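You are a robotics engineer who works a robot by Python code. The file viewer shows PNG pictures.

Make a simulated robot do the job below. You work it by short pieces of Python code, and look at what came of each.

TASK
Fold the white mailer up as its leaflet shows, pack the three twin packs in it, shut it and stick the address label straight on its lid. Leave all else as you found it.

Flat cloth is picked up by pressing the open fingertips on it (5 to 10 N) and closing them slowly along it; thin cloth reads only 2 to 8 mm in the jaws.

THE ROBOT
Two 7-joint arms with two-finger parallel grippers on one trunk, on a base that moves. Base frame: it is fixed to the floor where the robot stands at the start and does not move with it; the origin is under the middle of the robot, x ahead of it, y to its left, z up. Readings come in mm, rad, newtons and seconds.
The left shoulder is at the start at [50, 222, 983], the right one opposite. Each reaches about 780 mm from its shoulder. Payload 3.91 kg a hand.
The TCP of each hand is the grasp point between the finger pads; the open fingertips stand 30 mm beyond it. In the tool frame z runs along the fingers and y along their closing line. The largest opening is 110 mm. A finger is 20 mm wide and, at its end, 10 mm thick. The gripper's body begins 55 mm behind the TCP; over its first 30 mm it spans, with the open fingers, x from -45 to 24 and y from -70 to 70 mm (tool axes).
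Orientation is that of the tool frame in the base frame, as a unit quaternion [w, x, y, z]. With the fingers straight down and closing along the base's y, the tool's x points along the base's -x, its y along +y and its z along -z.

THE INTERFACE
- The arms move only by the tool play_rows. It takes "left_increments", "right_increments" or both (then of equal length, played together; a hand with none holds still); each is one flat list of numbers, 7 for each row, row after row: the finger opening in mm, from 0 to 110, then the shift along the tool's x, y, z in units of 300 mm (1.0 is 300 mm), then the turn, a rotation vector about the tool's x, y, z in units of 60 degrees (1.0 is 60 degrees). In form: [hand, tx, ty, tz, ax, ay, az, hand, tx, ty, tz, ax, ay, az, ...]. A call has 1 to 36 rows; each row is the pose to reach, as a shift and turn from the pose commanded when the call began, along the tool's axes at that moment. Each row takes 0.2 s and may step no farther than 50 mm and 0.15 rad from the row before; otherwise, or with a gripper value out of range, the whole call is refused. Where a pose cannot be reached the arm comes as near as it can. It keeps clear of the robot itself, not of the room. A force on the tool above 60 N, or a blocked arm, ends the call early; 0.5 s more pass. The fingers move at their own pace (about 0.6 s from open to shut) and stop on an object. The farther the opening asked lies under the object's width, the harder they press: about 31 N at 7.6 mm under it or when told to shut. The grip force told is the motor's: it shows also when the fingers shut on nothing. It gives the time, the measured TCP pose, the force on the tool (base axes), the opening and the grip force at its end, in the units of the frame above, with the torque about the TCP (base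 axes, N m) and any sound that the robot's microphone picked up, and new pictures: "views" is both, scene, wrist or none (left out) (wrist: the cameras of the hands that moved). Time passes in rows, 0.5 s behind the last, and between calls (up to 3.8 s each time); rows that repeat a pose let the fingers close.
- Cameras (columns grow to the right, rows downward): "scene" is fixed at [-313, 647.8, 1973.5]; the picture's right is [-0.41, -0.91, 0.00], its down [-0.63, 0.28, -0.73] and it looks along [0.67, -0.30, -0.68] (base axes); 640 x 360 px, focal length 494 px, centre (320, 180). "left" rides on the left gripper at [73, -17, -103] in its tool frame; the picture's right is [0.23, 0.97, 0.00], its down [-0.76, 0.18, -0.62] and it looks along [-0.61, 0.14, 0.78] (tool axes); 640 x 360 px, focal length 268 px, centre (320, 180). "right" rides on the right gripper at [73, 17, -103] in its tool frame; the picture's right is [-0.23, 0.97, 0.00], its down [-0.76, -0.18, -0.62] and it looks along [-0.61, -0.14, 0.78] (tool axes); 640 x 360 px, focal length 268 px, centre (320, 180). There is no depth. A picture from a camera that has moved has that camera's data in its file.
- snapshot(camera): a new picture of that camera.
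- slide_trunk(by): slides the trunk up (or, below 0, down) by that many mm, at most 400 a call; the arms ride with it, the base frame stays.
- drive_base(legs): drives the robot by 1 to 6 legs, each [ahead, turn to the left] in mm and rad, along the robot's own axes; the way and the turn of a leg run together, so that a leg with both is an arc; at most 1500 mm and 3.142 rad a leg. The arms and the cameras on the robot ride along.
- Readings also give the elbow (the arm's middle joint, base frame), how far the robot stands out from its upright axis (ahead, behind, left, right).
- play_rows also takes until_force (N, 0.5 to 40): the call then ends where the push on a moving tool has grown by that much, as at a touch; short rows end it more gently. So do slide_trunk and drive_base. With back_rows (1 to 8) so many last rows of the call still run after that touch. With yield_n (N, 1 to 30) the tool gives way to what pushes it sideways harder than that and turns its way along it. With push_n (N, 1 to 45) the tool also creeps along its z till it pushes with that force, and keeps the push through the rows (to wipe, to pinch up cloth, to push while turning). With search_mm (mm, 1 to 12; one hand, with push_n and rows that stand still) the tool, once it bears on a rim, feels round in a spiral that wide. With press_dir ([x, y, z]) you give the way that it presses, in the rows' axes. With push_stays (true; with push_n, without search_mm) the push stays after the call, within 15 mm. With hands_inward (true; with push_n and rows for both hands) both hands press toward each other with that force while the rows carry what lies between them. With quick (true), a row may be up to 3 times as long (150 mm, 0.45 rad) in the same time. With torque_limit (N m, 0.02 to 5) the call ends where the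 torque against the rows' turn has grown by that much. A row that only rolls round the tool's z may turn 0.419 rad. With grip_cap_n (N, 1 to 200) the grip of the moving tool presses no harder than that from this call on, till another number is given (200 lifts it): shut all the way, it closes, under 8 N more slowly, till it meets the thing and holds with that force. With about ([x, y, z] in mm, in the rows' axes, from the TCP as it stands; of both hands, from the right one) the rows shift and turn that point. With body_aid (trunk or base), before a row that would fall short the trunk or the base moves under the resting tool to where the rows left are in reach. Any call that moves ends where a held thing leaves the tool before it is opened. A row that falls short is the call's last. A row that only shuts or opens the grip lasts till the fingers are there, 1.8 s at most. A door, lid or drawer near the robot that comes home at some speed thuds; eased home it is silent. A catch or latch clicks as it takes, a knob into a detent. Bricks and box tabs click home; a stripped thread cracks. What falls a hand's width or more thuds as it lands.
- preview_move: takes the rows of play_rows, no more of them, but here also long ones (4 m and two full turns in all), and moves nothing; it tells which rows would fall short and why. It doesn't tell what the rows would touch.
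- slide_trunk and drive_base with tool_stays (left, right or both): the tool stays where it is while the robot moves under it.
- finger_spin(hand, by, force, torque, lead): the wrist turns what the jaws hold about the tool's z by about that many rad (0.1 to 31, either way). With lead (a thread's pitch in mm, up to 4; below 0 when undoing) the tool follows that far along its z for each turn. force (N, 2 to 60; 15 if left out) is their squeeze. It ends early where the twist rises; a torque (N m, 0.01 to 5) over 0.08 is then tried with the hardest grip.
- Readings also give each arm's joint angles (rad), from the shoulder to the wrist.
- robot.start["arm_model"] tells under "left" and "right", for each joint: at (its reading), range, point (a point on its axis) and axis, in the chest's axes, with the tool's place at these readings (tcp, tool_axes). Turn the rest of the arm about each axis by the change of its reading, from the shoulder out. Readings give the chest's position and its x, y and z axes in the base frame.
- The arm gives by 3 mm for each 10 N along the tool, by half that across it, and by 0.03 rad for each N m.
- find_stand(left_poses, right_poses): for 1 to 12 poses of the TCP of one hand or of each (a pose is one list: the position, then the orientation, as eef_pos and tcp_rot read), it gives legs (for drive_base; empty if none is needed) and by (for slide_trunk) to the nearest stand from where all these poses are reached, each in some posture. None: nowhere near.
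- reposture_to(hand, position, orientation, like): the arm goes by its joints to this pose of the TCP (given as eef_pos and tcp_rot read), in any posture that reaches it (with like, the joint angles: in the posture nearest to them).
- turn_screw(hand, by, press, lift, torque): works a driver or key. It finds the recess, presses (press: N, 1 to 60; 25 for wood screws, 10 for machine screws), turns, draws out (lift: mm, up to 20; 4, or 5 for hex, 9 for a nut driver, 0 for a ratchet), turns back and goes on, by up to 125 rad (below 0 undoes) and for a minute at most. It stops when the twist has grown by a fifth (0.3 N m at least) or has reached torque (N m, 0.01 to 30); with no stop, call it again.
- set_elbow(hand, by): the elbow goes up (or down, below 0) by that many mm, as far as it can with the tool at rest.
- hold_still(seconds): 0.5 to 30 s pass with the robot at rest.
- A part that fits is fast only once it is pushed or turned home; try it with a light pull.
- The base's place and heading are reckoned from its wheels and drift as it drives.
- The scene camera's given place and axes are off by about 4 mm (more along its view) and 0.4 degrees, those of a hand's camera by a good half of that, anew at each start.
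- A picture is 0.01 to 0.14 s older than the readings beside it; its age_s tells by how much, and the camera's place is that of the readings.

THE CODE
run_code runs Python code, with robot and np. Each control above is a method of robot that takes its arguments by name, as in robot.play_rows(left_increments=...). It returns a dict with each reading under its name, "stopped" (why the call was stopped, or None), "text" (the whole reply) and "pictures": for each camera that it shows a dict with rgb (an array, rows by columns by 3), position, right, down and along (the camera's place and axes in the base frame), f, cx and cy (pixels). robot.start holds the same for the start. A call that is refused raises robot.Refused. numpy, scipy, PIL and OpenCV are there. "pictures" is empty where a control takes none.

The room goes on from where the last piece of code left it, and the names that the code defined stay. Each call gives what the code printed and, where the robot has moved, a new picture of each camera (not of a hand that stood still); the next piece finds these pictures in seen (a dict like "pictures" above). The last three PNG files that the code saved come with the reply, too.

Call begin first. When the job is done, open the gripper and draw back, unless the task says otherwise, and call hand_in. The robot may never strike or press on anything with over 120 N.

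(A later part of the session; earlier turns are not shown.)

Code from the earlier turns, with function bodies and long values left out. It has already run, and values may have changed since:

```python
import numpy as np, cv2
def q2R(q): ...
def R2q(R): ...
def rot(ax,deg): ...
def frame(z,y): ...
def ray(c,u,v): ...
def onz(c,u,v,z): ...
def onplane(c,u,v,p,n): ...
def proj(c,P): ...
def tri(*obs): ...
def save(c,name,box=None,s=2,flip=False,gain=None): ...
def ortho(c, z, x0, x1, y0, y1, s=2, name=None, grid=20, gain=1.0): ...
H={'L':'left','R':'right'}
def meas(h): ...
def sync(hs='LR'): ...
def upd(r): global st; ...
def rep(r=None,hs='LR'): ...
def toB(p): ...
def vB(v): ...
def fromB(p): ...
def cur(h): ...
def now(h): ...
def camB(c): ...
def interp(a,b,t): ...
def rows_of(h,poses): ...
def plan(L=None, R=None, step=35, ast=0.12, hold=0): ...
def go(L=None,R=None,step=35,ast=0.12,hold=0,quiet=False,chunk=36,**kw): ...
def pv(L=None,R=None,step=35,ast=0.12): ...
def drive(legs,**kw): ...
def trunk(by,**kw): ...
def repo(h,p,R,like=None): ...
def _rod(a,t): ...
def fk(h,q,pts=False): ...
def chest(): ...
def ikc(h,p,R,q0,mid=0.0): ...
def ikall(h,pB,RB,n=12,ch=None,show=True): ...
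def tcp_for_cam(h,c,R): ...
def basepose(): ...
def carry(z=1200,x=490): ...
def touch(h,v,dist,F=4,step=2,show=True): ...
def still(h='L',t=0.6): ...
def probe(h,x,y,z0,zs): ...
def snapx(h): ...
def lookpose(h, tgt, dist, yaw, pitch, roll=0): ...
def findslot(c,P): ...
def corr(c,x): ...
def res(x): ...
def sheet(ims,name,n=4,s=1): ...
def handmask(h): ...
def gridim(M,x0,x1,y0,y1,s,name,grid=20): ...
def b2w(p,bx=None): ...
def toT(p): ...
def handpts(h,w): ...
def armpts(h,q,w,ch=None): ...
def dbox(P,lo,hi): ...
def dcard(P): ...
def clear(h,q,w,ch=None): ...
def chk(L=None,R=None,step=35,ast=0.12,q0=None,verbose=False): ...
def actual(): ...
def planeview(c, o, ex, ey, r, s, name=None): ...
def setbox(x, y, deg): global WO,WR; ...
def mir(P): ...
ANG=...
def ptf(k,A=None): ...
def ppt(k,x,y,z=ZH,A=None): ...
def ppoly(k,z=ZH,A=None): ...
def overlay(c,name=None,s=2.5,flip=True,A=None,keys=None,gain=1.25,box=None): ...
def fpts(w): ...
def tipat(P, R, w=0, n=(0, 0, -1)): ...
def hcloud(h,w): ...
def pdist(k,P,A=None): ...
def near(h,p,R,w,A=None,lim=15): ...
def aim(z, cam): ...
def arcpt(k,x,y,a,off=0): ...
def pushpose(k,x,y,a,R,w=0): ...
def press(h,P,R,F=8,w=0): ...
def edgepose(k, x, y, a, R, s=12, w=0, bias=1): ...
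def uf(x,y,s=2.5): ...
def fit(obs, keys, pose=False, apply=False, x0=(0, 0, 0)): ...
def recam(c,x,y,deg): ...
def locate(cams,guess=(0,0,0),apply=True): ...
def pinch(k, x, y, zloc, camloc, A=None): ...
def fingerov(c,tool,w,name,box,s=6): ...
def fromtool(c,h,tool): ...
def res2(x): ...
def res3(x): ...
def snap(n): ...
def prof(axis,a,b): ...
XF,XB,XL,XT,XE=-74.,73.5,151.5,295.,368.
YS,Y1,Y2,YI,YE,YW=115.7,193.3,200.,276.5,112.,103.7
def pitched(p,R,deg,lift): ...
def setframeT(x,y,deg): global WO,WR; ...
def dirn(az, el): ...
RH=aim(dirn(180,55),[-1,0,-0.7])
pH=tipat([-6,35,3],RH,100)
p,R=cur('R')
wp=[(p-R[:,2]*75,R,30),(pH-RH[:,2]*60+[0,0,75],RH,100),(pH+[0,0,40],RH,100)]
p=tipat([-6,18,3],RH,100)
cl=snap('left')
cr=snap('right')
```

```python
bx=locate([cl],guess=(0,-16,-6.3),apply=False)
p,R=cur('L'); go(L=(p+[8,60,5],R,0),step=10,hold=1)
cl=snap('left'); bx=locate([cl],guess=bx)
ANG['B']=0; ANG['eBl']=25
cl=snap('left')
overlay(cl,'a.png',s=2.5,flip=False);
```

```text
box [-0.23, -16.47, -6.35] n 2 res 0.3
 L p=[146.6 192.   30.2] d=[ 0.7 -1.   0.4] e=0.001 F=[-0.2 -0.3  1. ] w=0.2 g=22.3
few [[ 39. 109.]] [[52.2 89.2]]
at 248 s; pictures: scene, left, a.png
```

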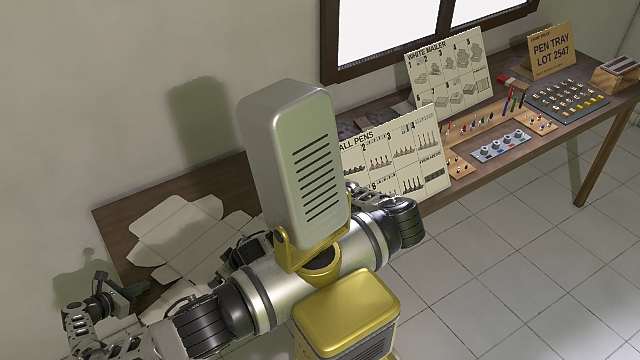

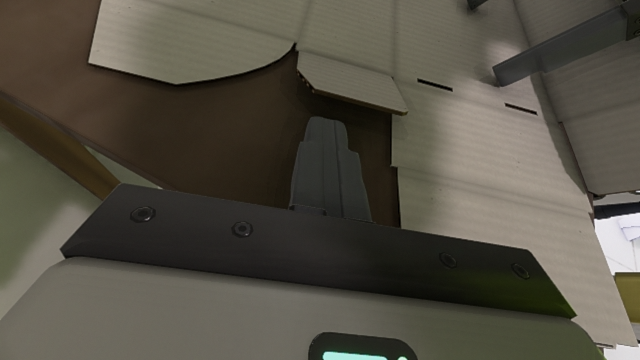

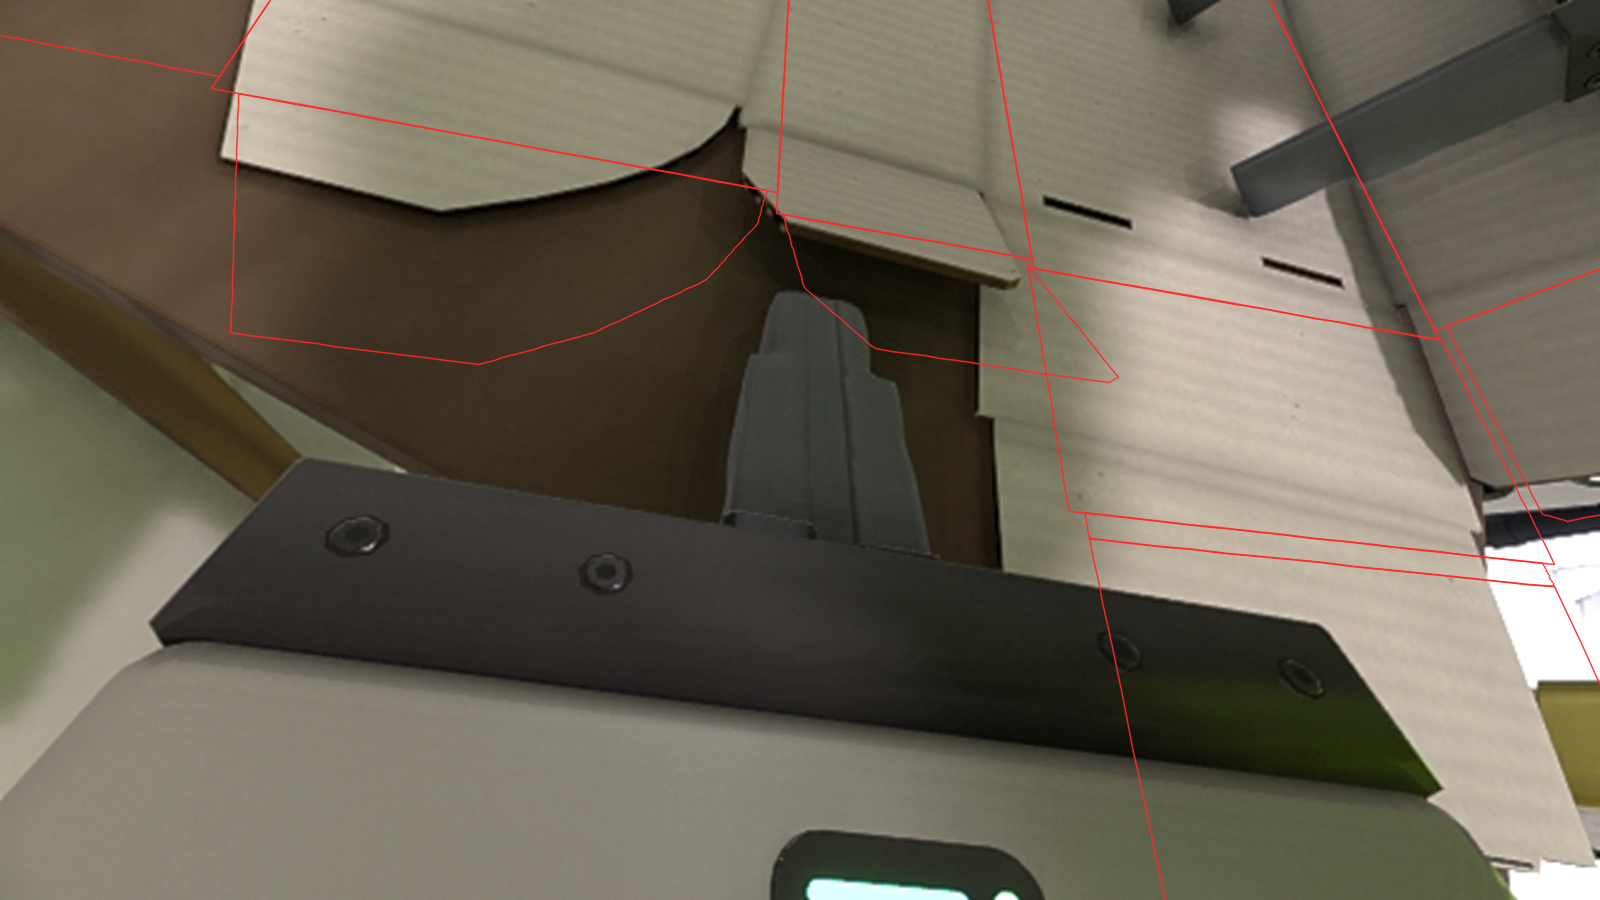

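```python
def nf(x,y,s=2.5): return np.array([x/s,y/s])
fit([(cl,'Wl',265,173.6,3,nf(222,157)),(cl,'Wl',216,173.6,3,nf(443,210)),(cl,'eBl',133.5,182.3,3,nf(785,222)),(cl,'eBl',81,182.3,3,nf(1010,281)),
     (cl,'base',54,109,3,nf(1045,201)),(cl,'base',24,109,3,nf(1131,224)),(cl,'base',-24,109,3,nf(1263,262)),(cl,'base',-54,109,3,nf(1342,283)),(cl,'Sl',75.2,193.3,3,nf(977,413))],['eBl'],pose=True,x0=(-0.2,-16.5,-6.3),apply=True)
beta=18
def earp(th,ph,back=0):
    A={**ANG,'B':th,'eBl':ph}; b=np.radians(beta); z=np.array([-np.sin(b),-np.cos(b),0])
    tip=np.array([XB+40,YE+27,0]); P=tip-z*(30+back)
    return pinch('eBl',P[0],P[1],z,[1,0,0],A),A
sched=[(0,40),(10,38),(20,35),(30,30),(45,22),(60,14),(75,6),(90,0),(100,-4),(110,-8),(120,-11),(128,-12)]
for th,ph in sched:
    (p,R),A=earp(th,ph); print(th,ph,p,near('L',p,R,3,A,14),'minz',(hcloud('L',3)[:,:3]@R.T+p)[:,2].min().round())
(p,R),A=earp(0,40,60); ikall('L',p,R,n=14); (p,R),A=earp(128,-12); ikall('L',p,R,n=14);
```

```text
{'eBl': 23.1} [-0.01, -14.91, -6.61] res px [0.2, 0.0, -2.2, 0.4, 0.5, -0.0, -0.5, -0.1, 0.3, -0.4, 0.4, 0.1, 0.7, -0.1, 0.9, 0.4, 0.9, -1.5]
box in table frame [-33.7  46.5   0. ] 18.39
0 40 [122.8 154.5  37.2] {'eBl:f': 0} minz 8.0
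10 38 [116.1 155.8  43.7] {'eBl:f': 0} minz 16.0
20 35 [108.9 157.5  48.3] {'eBl:f': 0} minz 19.0
30 30 [102.3 160.1  50.2] {'eBl:f': 0} minz 21.0
45 22 [ 93.6 163.5  51. ] {'eBl:f': 0} minz 21.0
60 14 [ 86.5 165.9  50.9] {'eBl:f': 0} minz 22.0
75 6 [ 80.6 167.2  50.6] {'eBl:f': 0} minz 24.0
90 0 [ 73.5 167.5  50.8] {'eBl:f': 0} minz 28.0
100 -4 [ 68.8 167.4  50.7] {'eBl:f': 0} minz 25.0
110 -8 [ 63.9 167.   50.4] {'eBl:f': 0} minz 24.0
120 -11 [ 58.  166.5  49.5] {'eBl:f': 0} minz 19.0
128 -12 [ 52.3 166.3  47.4] {'eBl:f': 0, 'Il:BODY': 9} minz 12.0
   L [1.07, 0.56, -1.28, 0.44, 2.26, -1.51, 2.97] margin 0.03 j7 elbow [-66.3 365.4 297.6]
   L [1.1, 0.56, -1.39, 0.44, -0.79, 1.5, -0.18] margin 0.41 j4 elbow [-64.6 365.6 301.7]
   L [1.24, 0.16, 2.04, 0.44, 2.0, 1.75, -0.55] margin 0.26 j6 elbow [-53.5 279.4 315.5]
   L [0.19, 0.63, -0.3, 1.33, 1.9, -1.09, 0.86] margin 0.92 j6 elbow [-216.2  445.7  182. ]
   L [1.32, 0.86, -2.35, 1.33, 0.63, 0.8, 2.97] margin 0.03 j7 elbow [-79.1 448.9 354.5]
   L [0.16, 0.43, -0.02, 1.33, -1.51, 1.29, -2.23] margin 0.72 j6 elbow [-234.3  402.6  153.6]
   L [1.36, -0.1, 2.43, 1.33, -0.99, -1.78, -0.35] margin 0.14 j3 elbow [-64.1 199.4 341.8]
   L [0.24, 0.72, -0.45, 1.33, -1.1, 1.0, -2.32] margin 0.68 j7 elbow [-204.6  461.4  198.4]
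   L [1.28, 0.89, -2.26, 1.33, -2.6, -0.77, -0.12] margin 0.26 j5 elbow [-85.  456.1 348.1]
at 248 s; pictures: none, as the robot has not moved
```

```python
p,R=cur('R'); go(R=(p+[0,0,12],R,None),step=6,quiet=True); 
Rv=aim(dirn(235,42),[-0.5,-0.6,-0.7])
wp=[(p-R[:,2]*40+[0,0,110],R,110),([-70,-150,190],Rv,110)]
chk(R=wp); go(R=wp)
p,R=cur('L'); go(L=[(p+[0,20,60],R,0),(p+[-40,20,170],R,0)])
trunk(-70); actual()
(p0,R0_),A=earp(0,35,75)
ikall('L',p0+[0,0,60],R0_,n=14);
```

```text
11 rows {'Rmg': (0.38, 6), 'RtableF': (43.0, 0)}
  q R [1.16, 1.05, -1.4, 1.93, 1.77, -0.72, -0.57]
 R p=[ -68.4 -148.5  189.7] d=[ 1.1  1.1 -0.2] e=0.002 F=[-0.4  0.  -0.1] w=107.7 g=0.1
 L p=[ 81.9 243.1 200.9] d=[ 0.7 -0.2  0.8] e=0.004 F=[ 0.2 -1.1 -0.3] w=0.2 g=22.0
 L p=[ 83.2 241.8 132.1] d=[0. 0. 0.] e=0.000 F=[ 0.3 -0.5  0.5] w=0.2 g=21.6
 R p=[ -70.1 -147.7  119.8] d=[0. 0. 0.] e=0.000 F=[0.2 0.8 0.2] w=107.7 g=0.1
[201.7, 417.4, 1129.4] [-369.0, 113.0]
L {} [0.611, 1.258, -0.833, 1.569, 2.501, -0.949, 1.632] elbow [-372.   512.6  271.2]
R {'card': 51, 'tableF': 90} [1.279, 1.049, -1.559, 1.932, 1.813, -0.653, -0.574] elbow [-283.5 -458.1  301.8]
   L [1.3, 0.83, -1.46, 0.84, -0.65, 1.51, 0.03] margin 0.50 j6 elbow [-69.  436.6 293.8]
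   L [1.64, 0.12, 2.3, 0.84, 1.6, 1.89, -0.68] margin 0.12 j6 elbow [-36.6 260.3 357.8]
   L [0.99, 0.71, -0.68, 0.85, 1.93, -1.71, -2.96] margin 0.04 j7 elbow [-79.1 417.1 235.4]
at 254 s; pictures: scene, right, left
```

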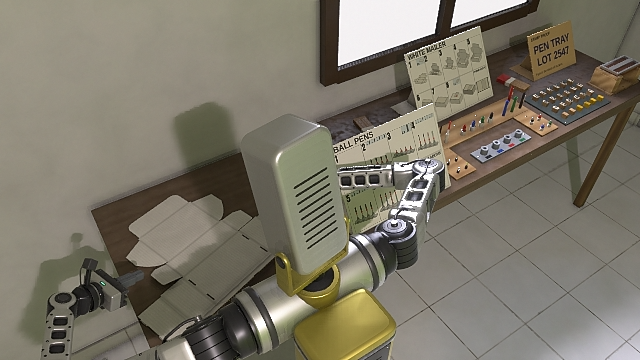

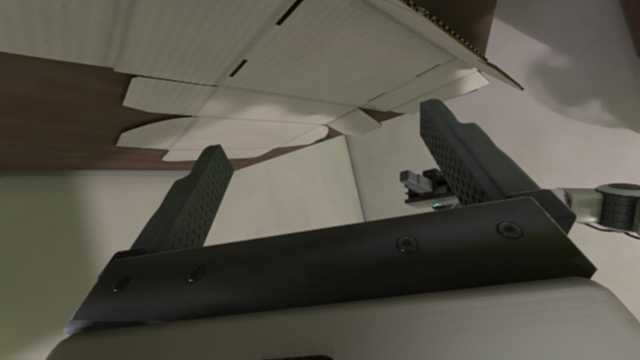

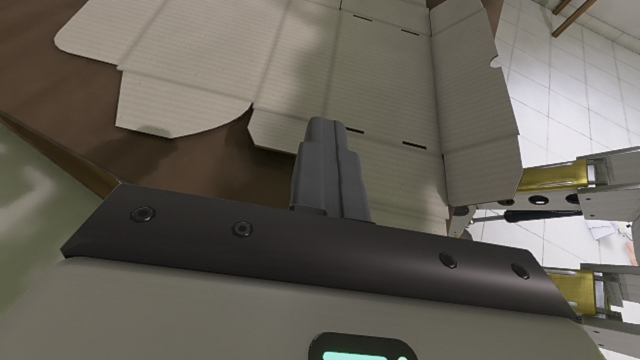

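```python
go(L=([90,270,210],None,40),quiet=True)
pa=np.array([110,250,210.]); qs=ikall('L',pa,R0_,n=14)
q=[q for q in qs if abs(q[6])<1 and q[2]<0][0]
repo('L',pa,R0_,q)
(p1,R1),A=earp(0,35,50)
wp=[(p0+[0,0,10],R1,40),(p1,R1,40)]
chk(L=wp); go(L=wp,hold=1); actual()
cl=snap('left'); overlay(cl,'a.png',s=2.5,flip=False);
```

```text
L [1.42, 1.08, -1.45, 1.18, -0.64, 1.51, 0.2] margin 0.49 j6 elbow [-102.4  496.   327.6]
   L [1.97, 0.14, 2.41, 1.18, 1.27, 1.88, -0.81] margin 0.13 j6 elbow [-52.4 271.9 449.9]
   L [0.97, 0.93, -0.64, 1.18, 2.09, -1.73, -2.75] margin 0.25 j7 elbow [-103.6  475.1  256.9]
 L p=[109.4 252.  210.4] d=[-0.6  2.   0.4] e=0.004 F=[-0.1 -1.3 -0.3] w=40.3 g=0.0
[1.408, 1.08, -1.436, 1.18, -0.642, 1.517, 0.202]
5 rows {'Lmg': (0.51, 3), 'LtableF': (18.0, 4), 'Ltable': (45.0, 4)}
  q L [1.17, 0.73, -1.47, 0.73, -0.64, 1.44, -0.1]
 L p=[138.  195.7  59.8] d=[-0.1 -0.5 -0.6] e=0.002 F=[0.3 0.2 0.2] w=40.3 g=0.1
L {'tableF': 16, 'table': 43} [1.168, 0.731, -1.484, 0.737, -0.627, 1.428, -0.105] elbow [-228.9  414.5  261.4]
R {'card': 49, 'tableF': 89} [1.272, 1.047, -1.56, 1.929, 1.812, -0.648, -0.578] elbow [-283.7 -462.1  302.2]
at 261 s; pictures: scene, left, a.png
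```

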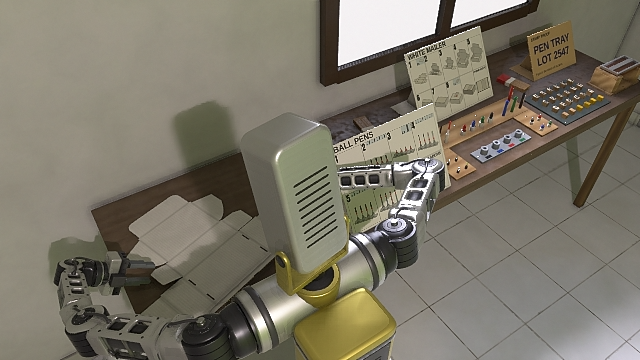

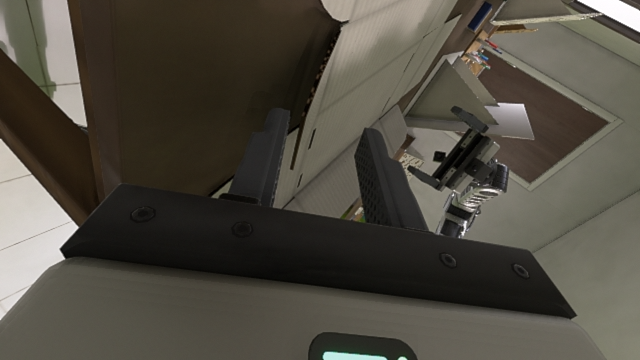

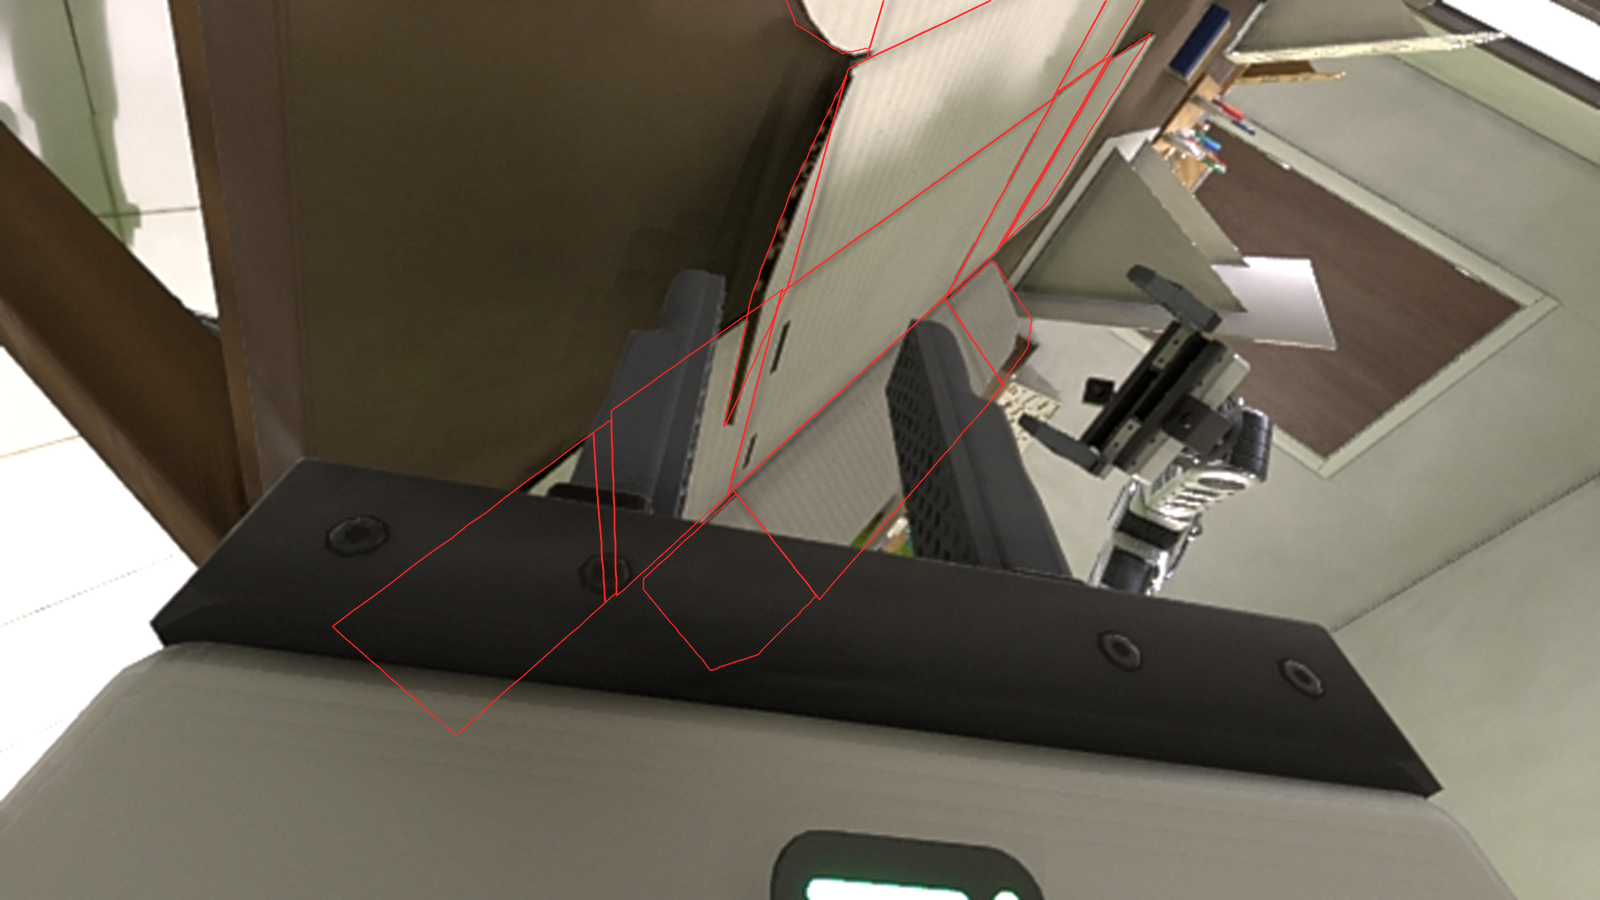

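```python
for back,w in ((27,38),(27,24),(13,22),(13,9),(0,8)):
    (p,R),A=earp(0,35,back); go(L=(p,R,w),step=7,hold=2)
go(L=(None,None,0),hold=5)
ANG['eBl']=35
cl=snap('left'); overlay(cl,'a.png',s=2,flip=False);
sched=[(0,35),(5,35),(10,35),(20,33),(30,29),(45,22),(60,14),(75,6),(90,0),(100,-4),(110,-8),(120,-11),(128,-12)]
def ew(th,ph,up=1.5):
    (p,R),A=earp(th,ph); return (p+[0,0,up],R,0)
chk(L=[ew(*s_) for s_ in sched]); pv(L=[ew(*s_) for s_ in sched]);
```

```text
L p=[130.7 178.5  47.9] d=[-0.3 -0.  -0.1] e=0.003 F=[ 0.4  0.6 -0.1] w=37.6 g=0.2
 L p=[130.8 178.6  47.9] d=[-0.2  0.1 -0.1] e=0.003 F=[ 0.5 -0.5  0.3] w=24.0 g=0.0
 L p=[127.6 166.3  40.4] d=[ 0.6 -0.9 -0. ] e=0.002 F=[-0.1  0.2 -0.8] w=22.2 g=0.4
 L p=[127.2 168.2  40.5] d=[0.3 0.4 0. ] e=0.002 F=[ 0.3  0.5 -0.3] w=8.5 g=0.1
 L p=[122.4 157.7  34.2] d=[-0.3  0.1  0.6] e=0.002 F=[-0.3  0.3 -0.7] w=8.5 g=0.4
 L p=[123.5 155.   36.6] d=[ 0.8 -2.6  3. ] e=0.016 F=[ 0.2 -1.9  5.5] w=1.9 g=31.0
27 rows {'Lmg': (0.69, 0), 'LtableF': (8.0, 0), 'Ltable': (-5.0, 26)}
  q L [0.42, 1.0, -0.77, 1.56, -0.81, 0.79, -2.26]
27 rows: every row is in reach
at 267 s; pictures: scene, left, a.png
```

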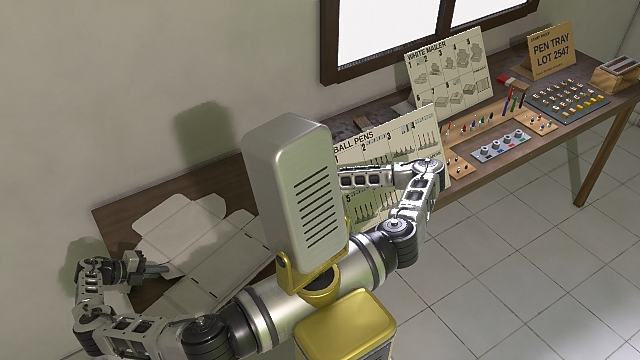

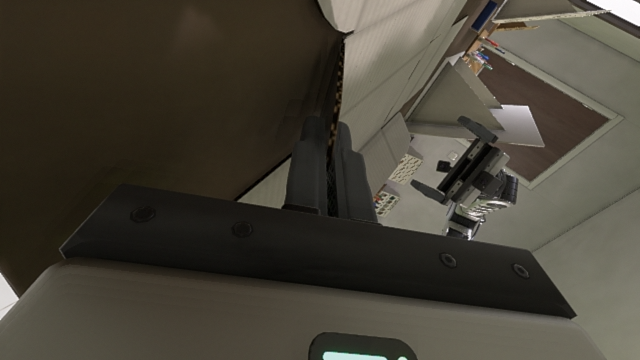

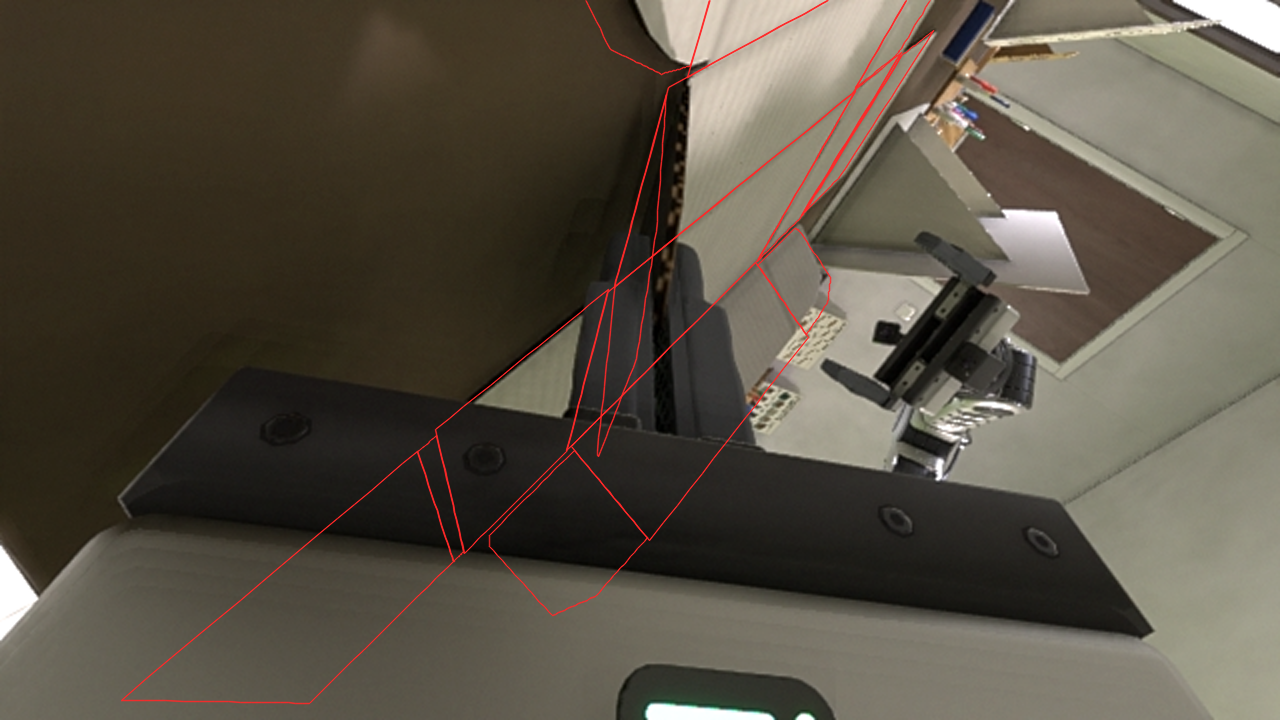

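```python
go(L=[ew(3,36,3),ew(10,36,3),ew(20,34,3),ew(30,30,3),ew(45,23,3)],step=6,ast=0.05,hold=2,filt=False)
ANG.update(B=45,eBl=23); c1=snap('right')
go(L=[ew(60,15,3),ew(75,8,3),ew(90,2,3)],step=6,ast=0.05,hold=2,filt=False)
overlay(c1,'a.png',s=2)
ANG.update(B=90,eBl=2); overlay(snap('right'),'b.png',s=2); overlay(snap('left'),'c.png',s=2,flip=False);
```

```text
L p=[ 92.2 164.3  55.7] d=[-0.8  1.2  1. ] e=0.007 F=[-0.4  0.5  1.1] w=1.9 g=30.9
 L p=[ 72.2 168.7  54.7] d=[0.6 1.2 0.9] e=0.010 F=[0.7 0.4 1. ] w=1.9 g=30.8
at 276 s; pictures: scene, left, a.png, b.png, c.png
```

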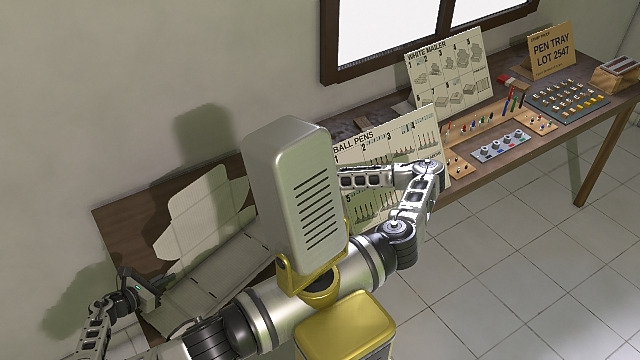

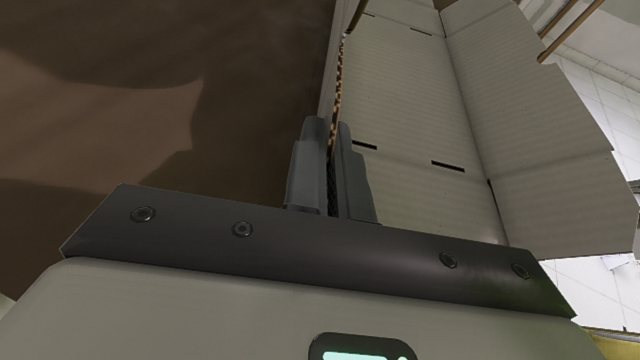

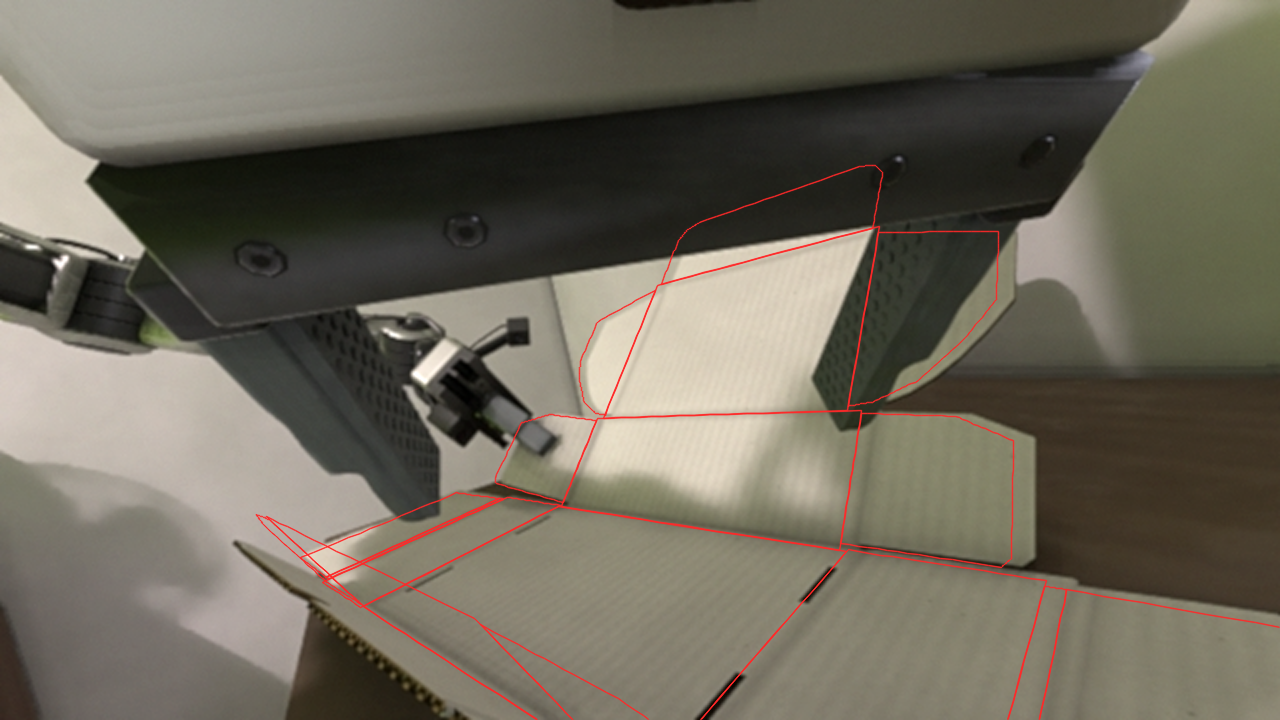

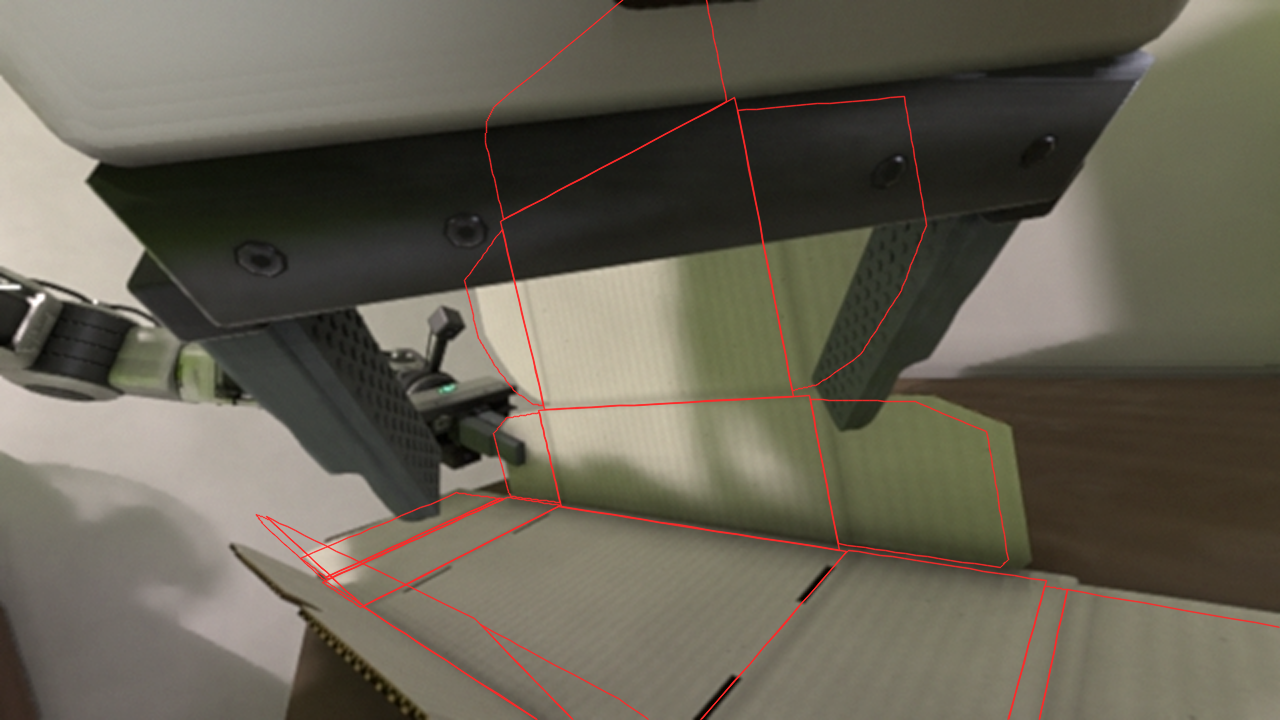

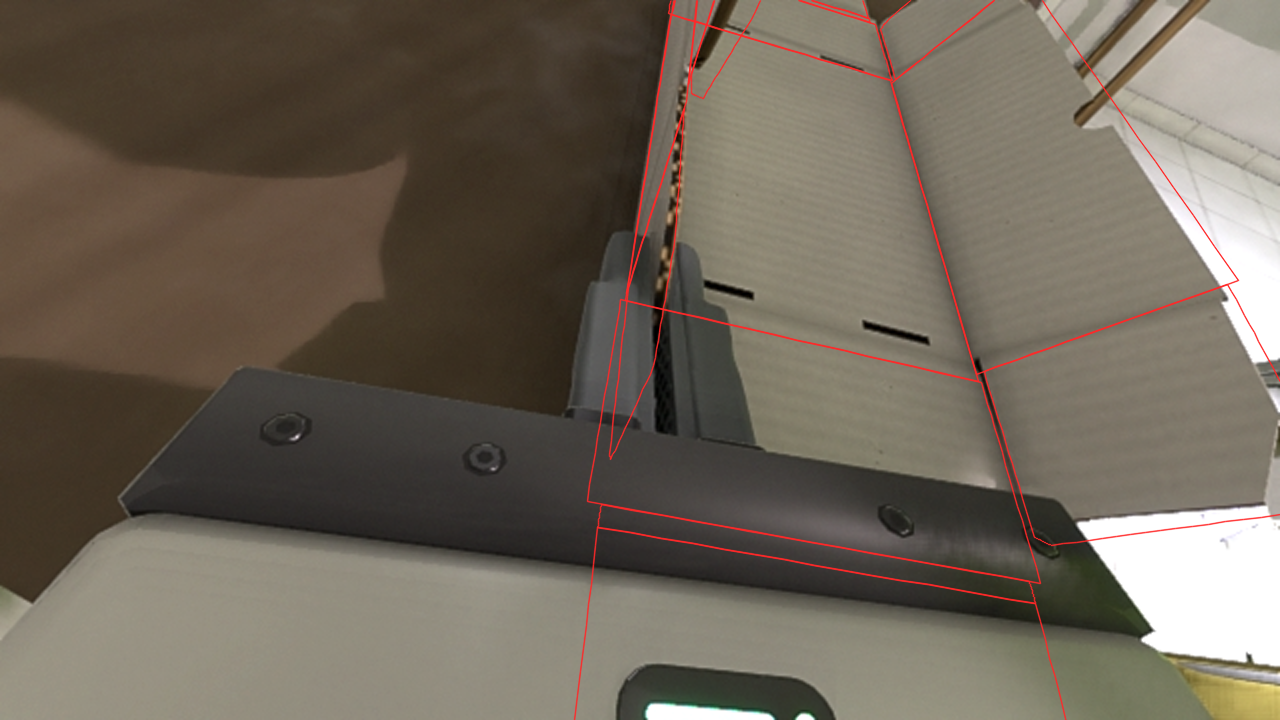

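```python
Rv=aim(dirn(250,50),[-0.5,-0.6,-0.7])
wp=[([-130,-190,150],Rv,110)]
print(near('R',*wp[0],{**ANG,'B':135},60)); chk(R=wp); r=pv(R=wp)
def minz(h,p,R,w=3):
    P=handpts(h,w); return ((P[:,:3]@R.T+p)[:,2]-P[:,3]).min().round()
for th,ph,up in ((100,0,4),(110,-3,6),(120,-6,9),(128,-8,11),(134,-9,13)):
    p,R,w=ew(th,ph,up); print(th,minz('L',p,R))
```

```text
{'Wr:f': 25}
3 rows {'Rmg': (0.55, 2), 'Rcard': (43.0, 1)}
  q R [1.35, 1.19, -1.48, 1.97, 2.0, -1.03, -0.69]
3 rows: every row is in reach
100 16.0
110 8.0
120 2.0
128 -1.0
134 -3.0
at 276 s; pictures: scene
```

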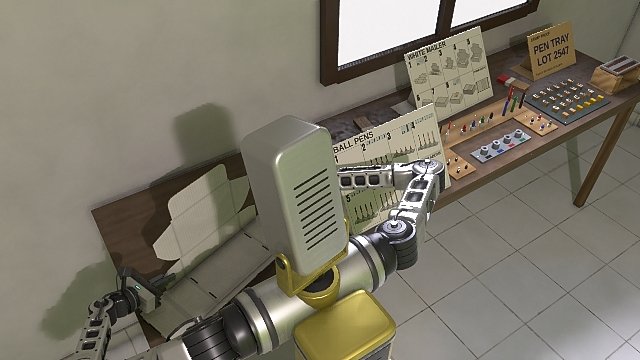

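```python
go(R=wp); actual()
go(L=[ew(100,0,4),ew(110,-3,6),ew(120,-6,9)],step=5,ast=0.04,hold=2,filt=False)
go(L=[ew(128,-8,11),ew(133,-9,12)],step=5,ast=0.04,hold=2,filt=False)
def tq(h,t=1.0):
    r=upd(robot.hold_still(seconds=t)); print('t',r['clock'],'F',vB(r[H[h]+'_contact_force']),'T',np.round(vB(r[H[h]+'_ft_torque']),3).tolist())
for t in (1,3,5): tq('L',t)
ANG.update(B=133,eBl=-9); overlay(snap('right'),'b.png',s=2); overlay(snap('left'),'c.png',s=2,flip=False);
```

```text
R p=[-129.6 -191.1  149. ] d=[ 0.3 -0.7 -0.7] e=0.003 F=[-0.4  0.2 -0.1] w=107.7 g=0.0
L {'tableF': 35, 'table': 27} [0.604, 1.028, -0.993, 1.466, -0.552, 0.805, -1.721] elbow [-339.3  477.9  215.9]
R {'card': 45} [1.356, 1.201, -1.489, 1.969, 2.007, -1.025, -0.698] elbow [-318.  -481.4  322. ]
 L p=[ 53.8 167.   55.8] d=[-0.1 -0.2 -0.3] e=0.008 F=[-0.6  0.3  0.8] w=1.9 g=30.8
 L p=[ 47.4 165.8  55.2] d=[ 1.2 -1.1 -0.3] e=0.008 F=[-0.1  0.3  0.7] w=1.9 g=31.3
t 283.2 F [-0.1  0.3  0.9] T [-0.151, 0.167, 0.0]
t 286.2 F [-1.2 -1.   0.5] T [-0.116, 0.082, -0.01]
t 291.2 F [-0.9  0.   0.8] T [-0.102, 0.131, -0.08]
at 291 s; pictures: scene, right, left, b.png, c.png
```

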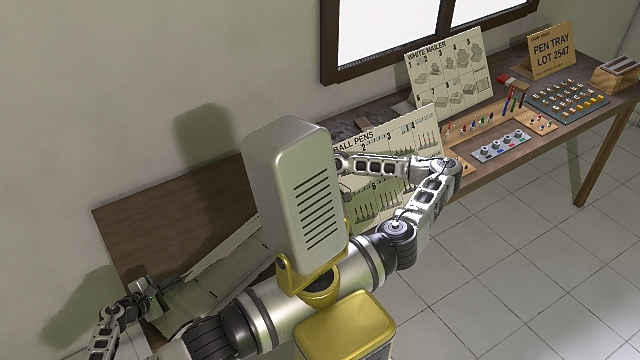

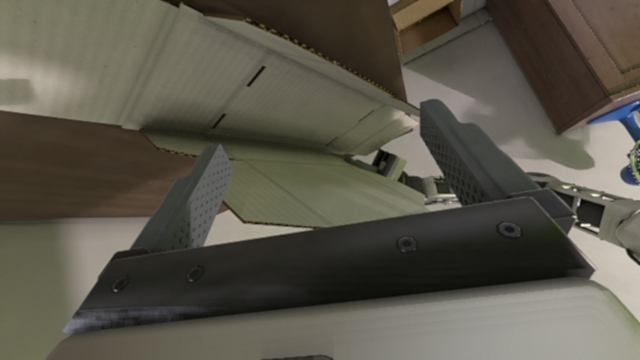

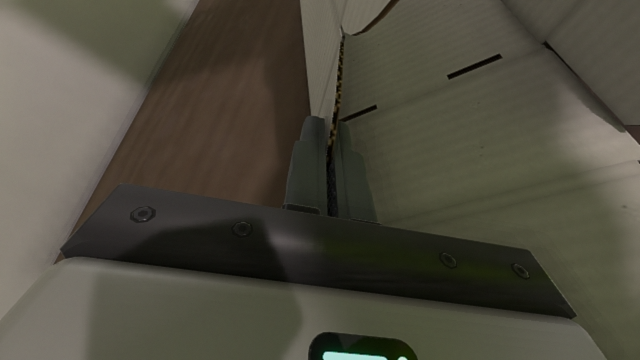

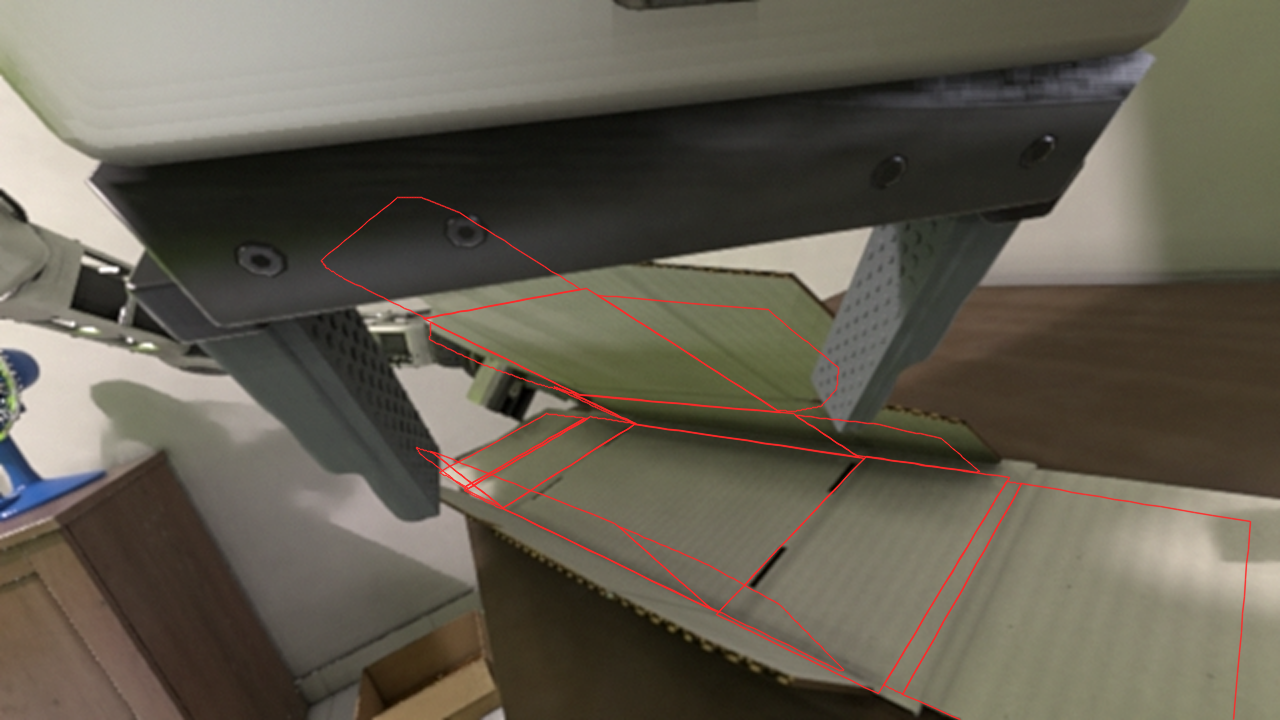

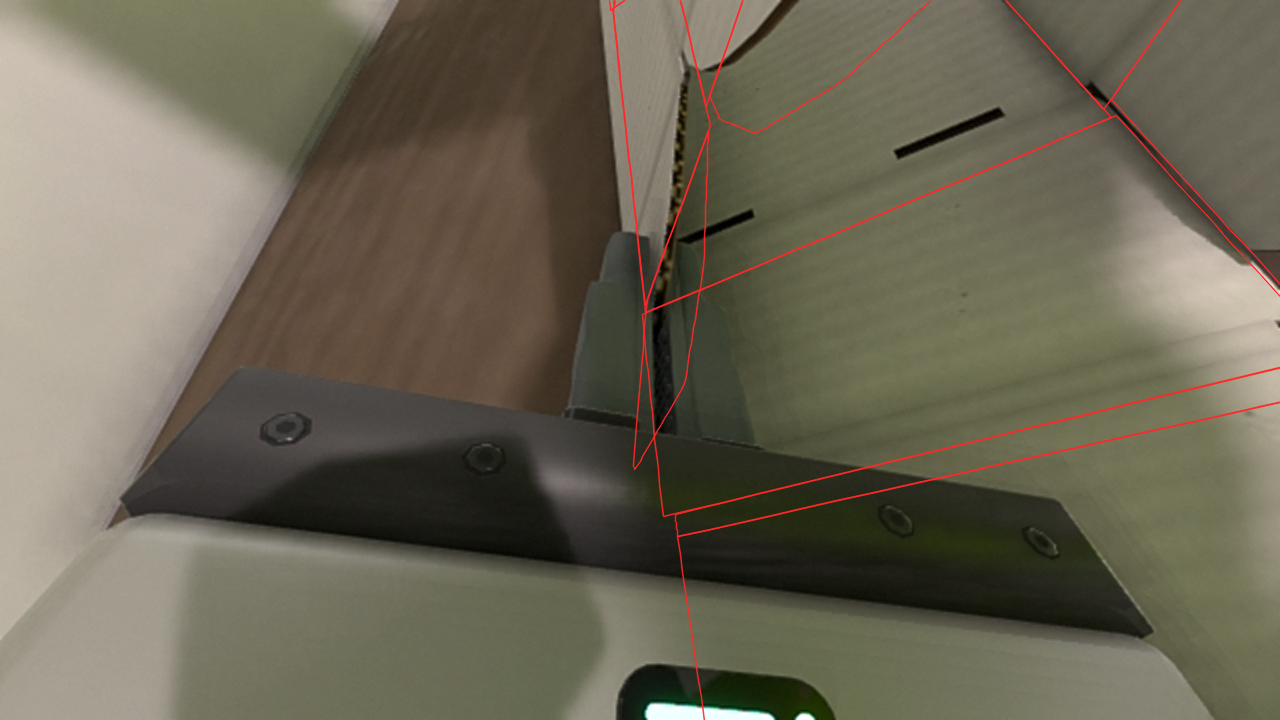

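```python
go(L=[ew(120,-6,9),ew(105,3,5),ew(90,12,3)],step=6,ast=0.05,hold=1,filt=False)
tq('L',1)
go(L=(None,None,60),hold=4)
ANG.update(B=90,eBl=12,F=58)
c1=snap('left'); cr1=snap('right'); tq('L',20); c2=snap('left'); cr2=snap('right')
overlay(c1,'a.png',s=2,flip=False); overlay(cr2,'b.png',s=2.5); overlay(c2,'c.png',s=2,flip=False);
```

```text
L p=[ 62.1 166.1  54.1] d=[ 0.2 -0.2  0.3] e=0.004 F=[-0.   0.6 -0.9] w=1.9 g=31.3
t 296.7 F [ 0.2 -1.2 -0.4] T [-0.067, -0.022, -0.07]
 L p=[ 62.3 166.3  54.3] d=[ 0.2 -0.   0.4] e=0.003 F=[ 0.2 -0.5 -1.1] w=60.3 g=0.0
t 318.0 F [ 0.6 -0.2  0.1] T [-0.009, 0.027, 0.01]
at 318 s; pictures: scene, left, a.png, b.png, c.png
```

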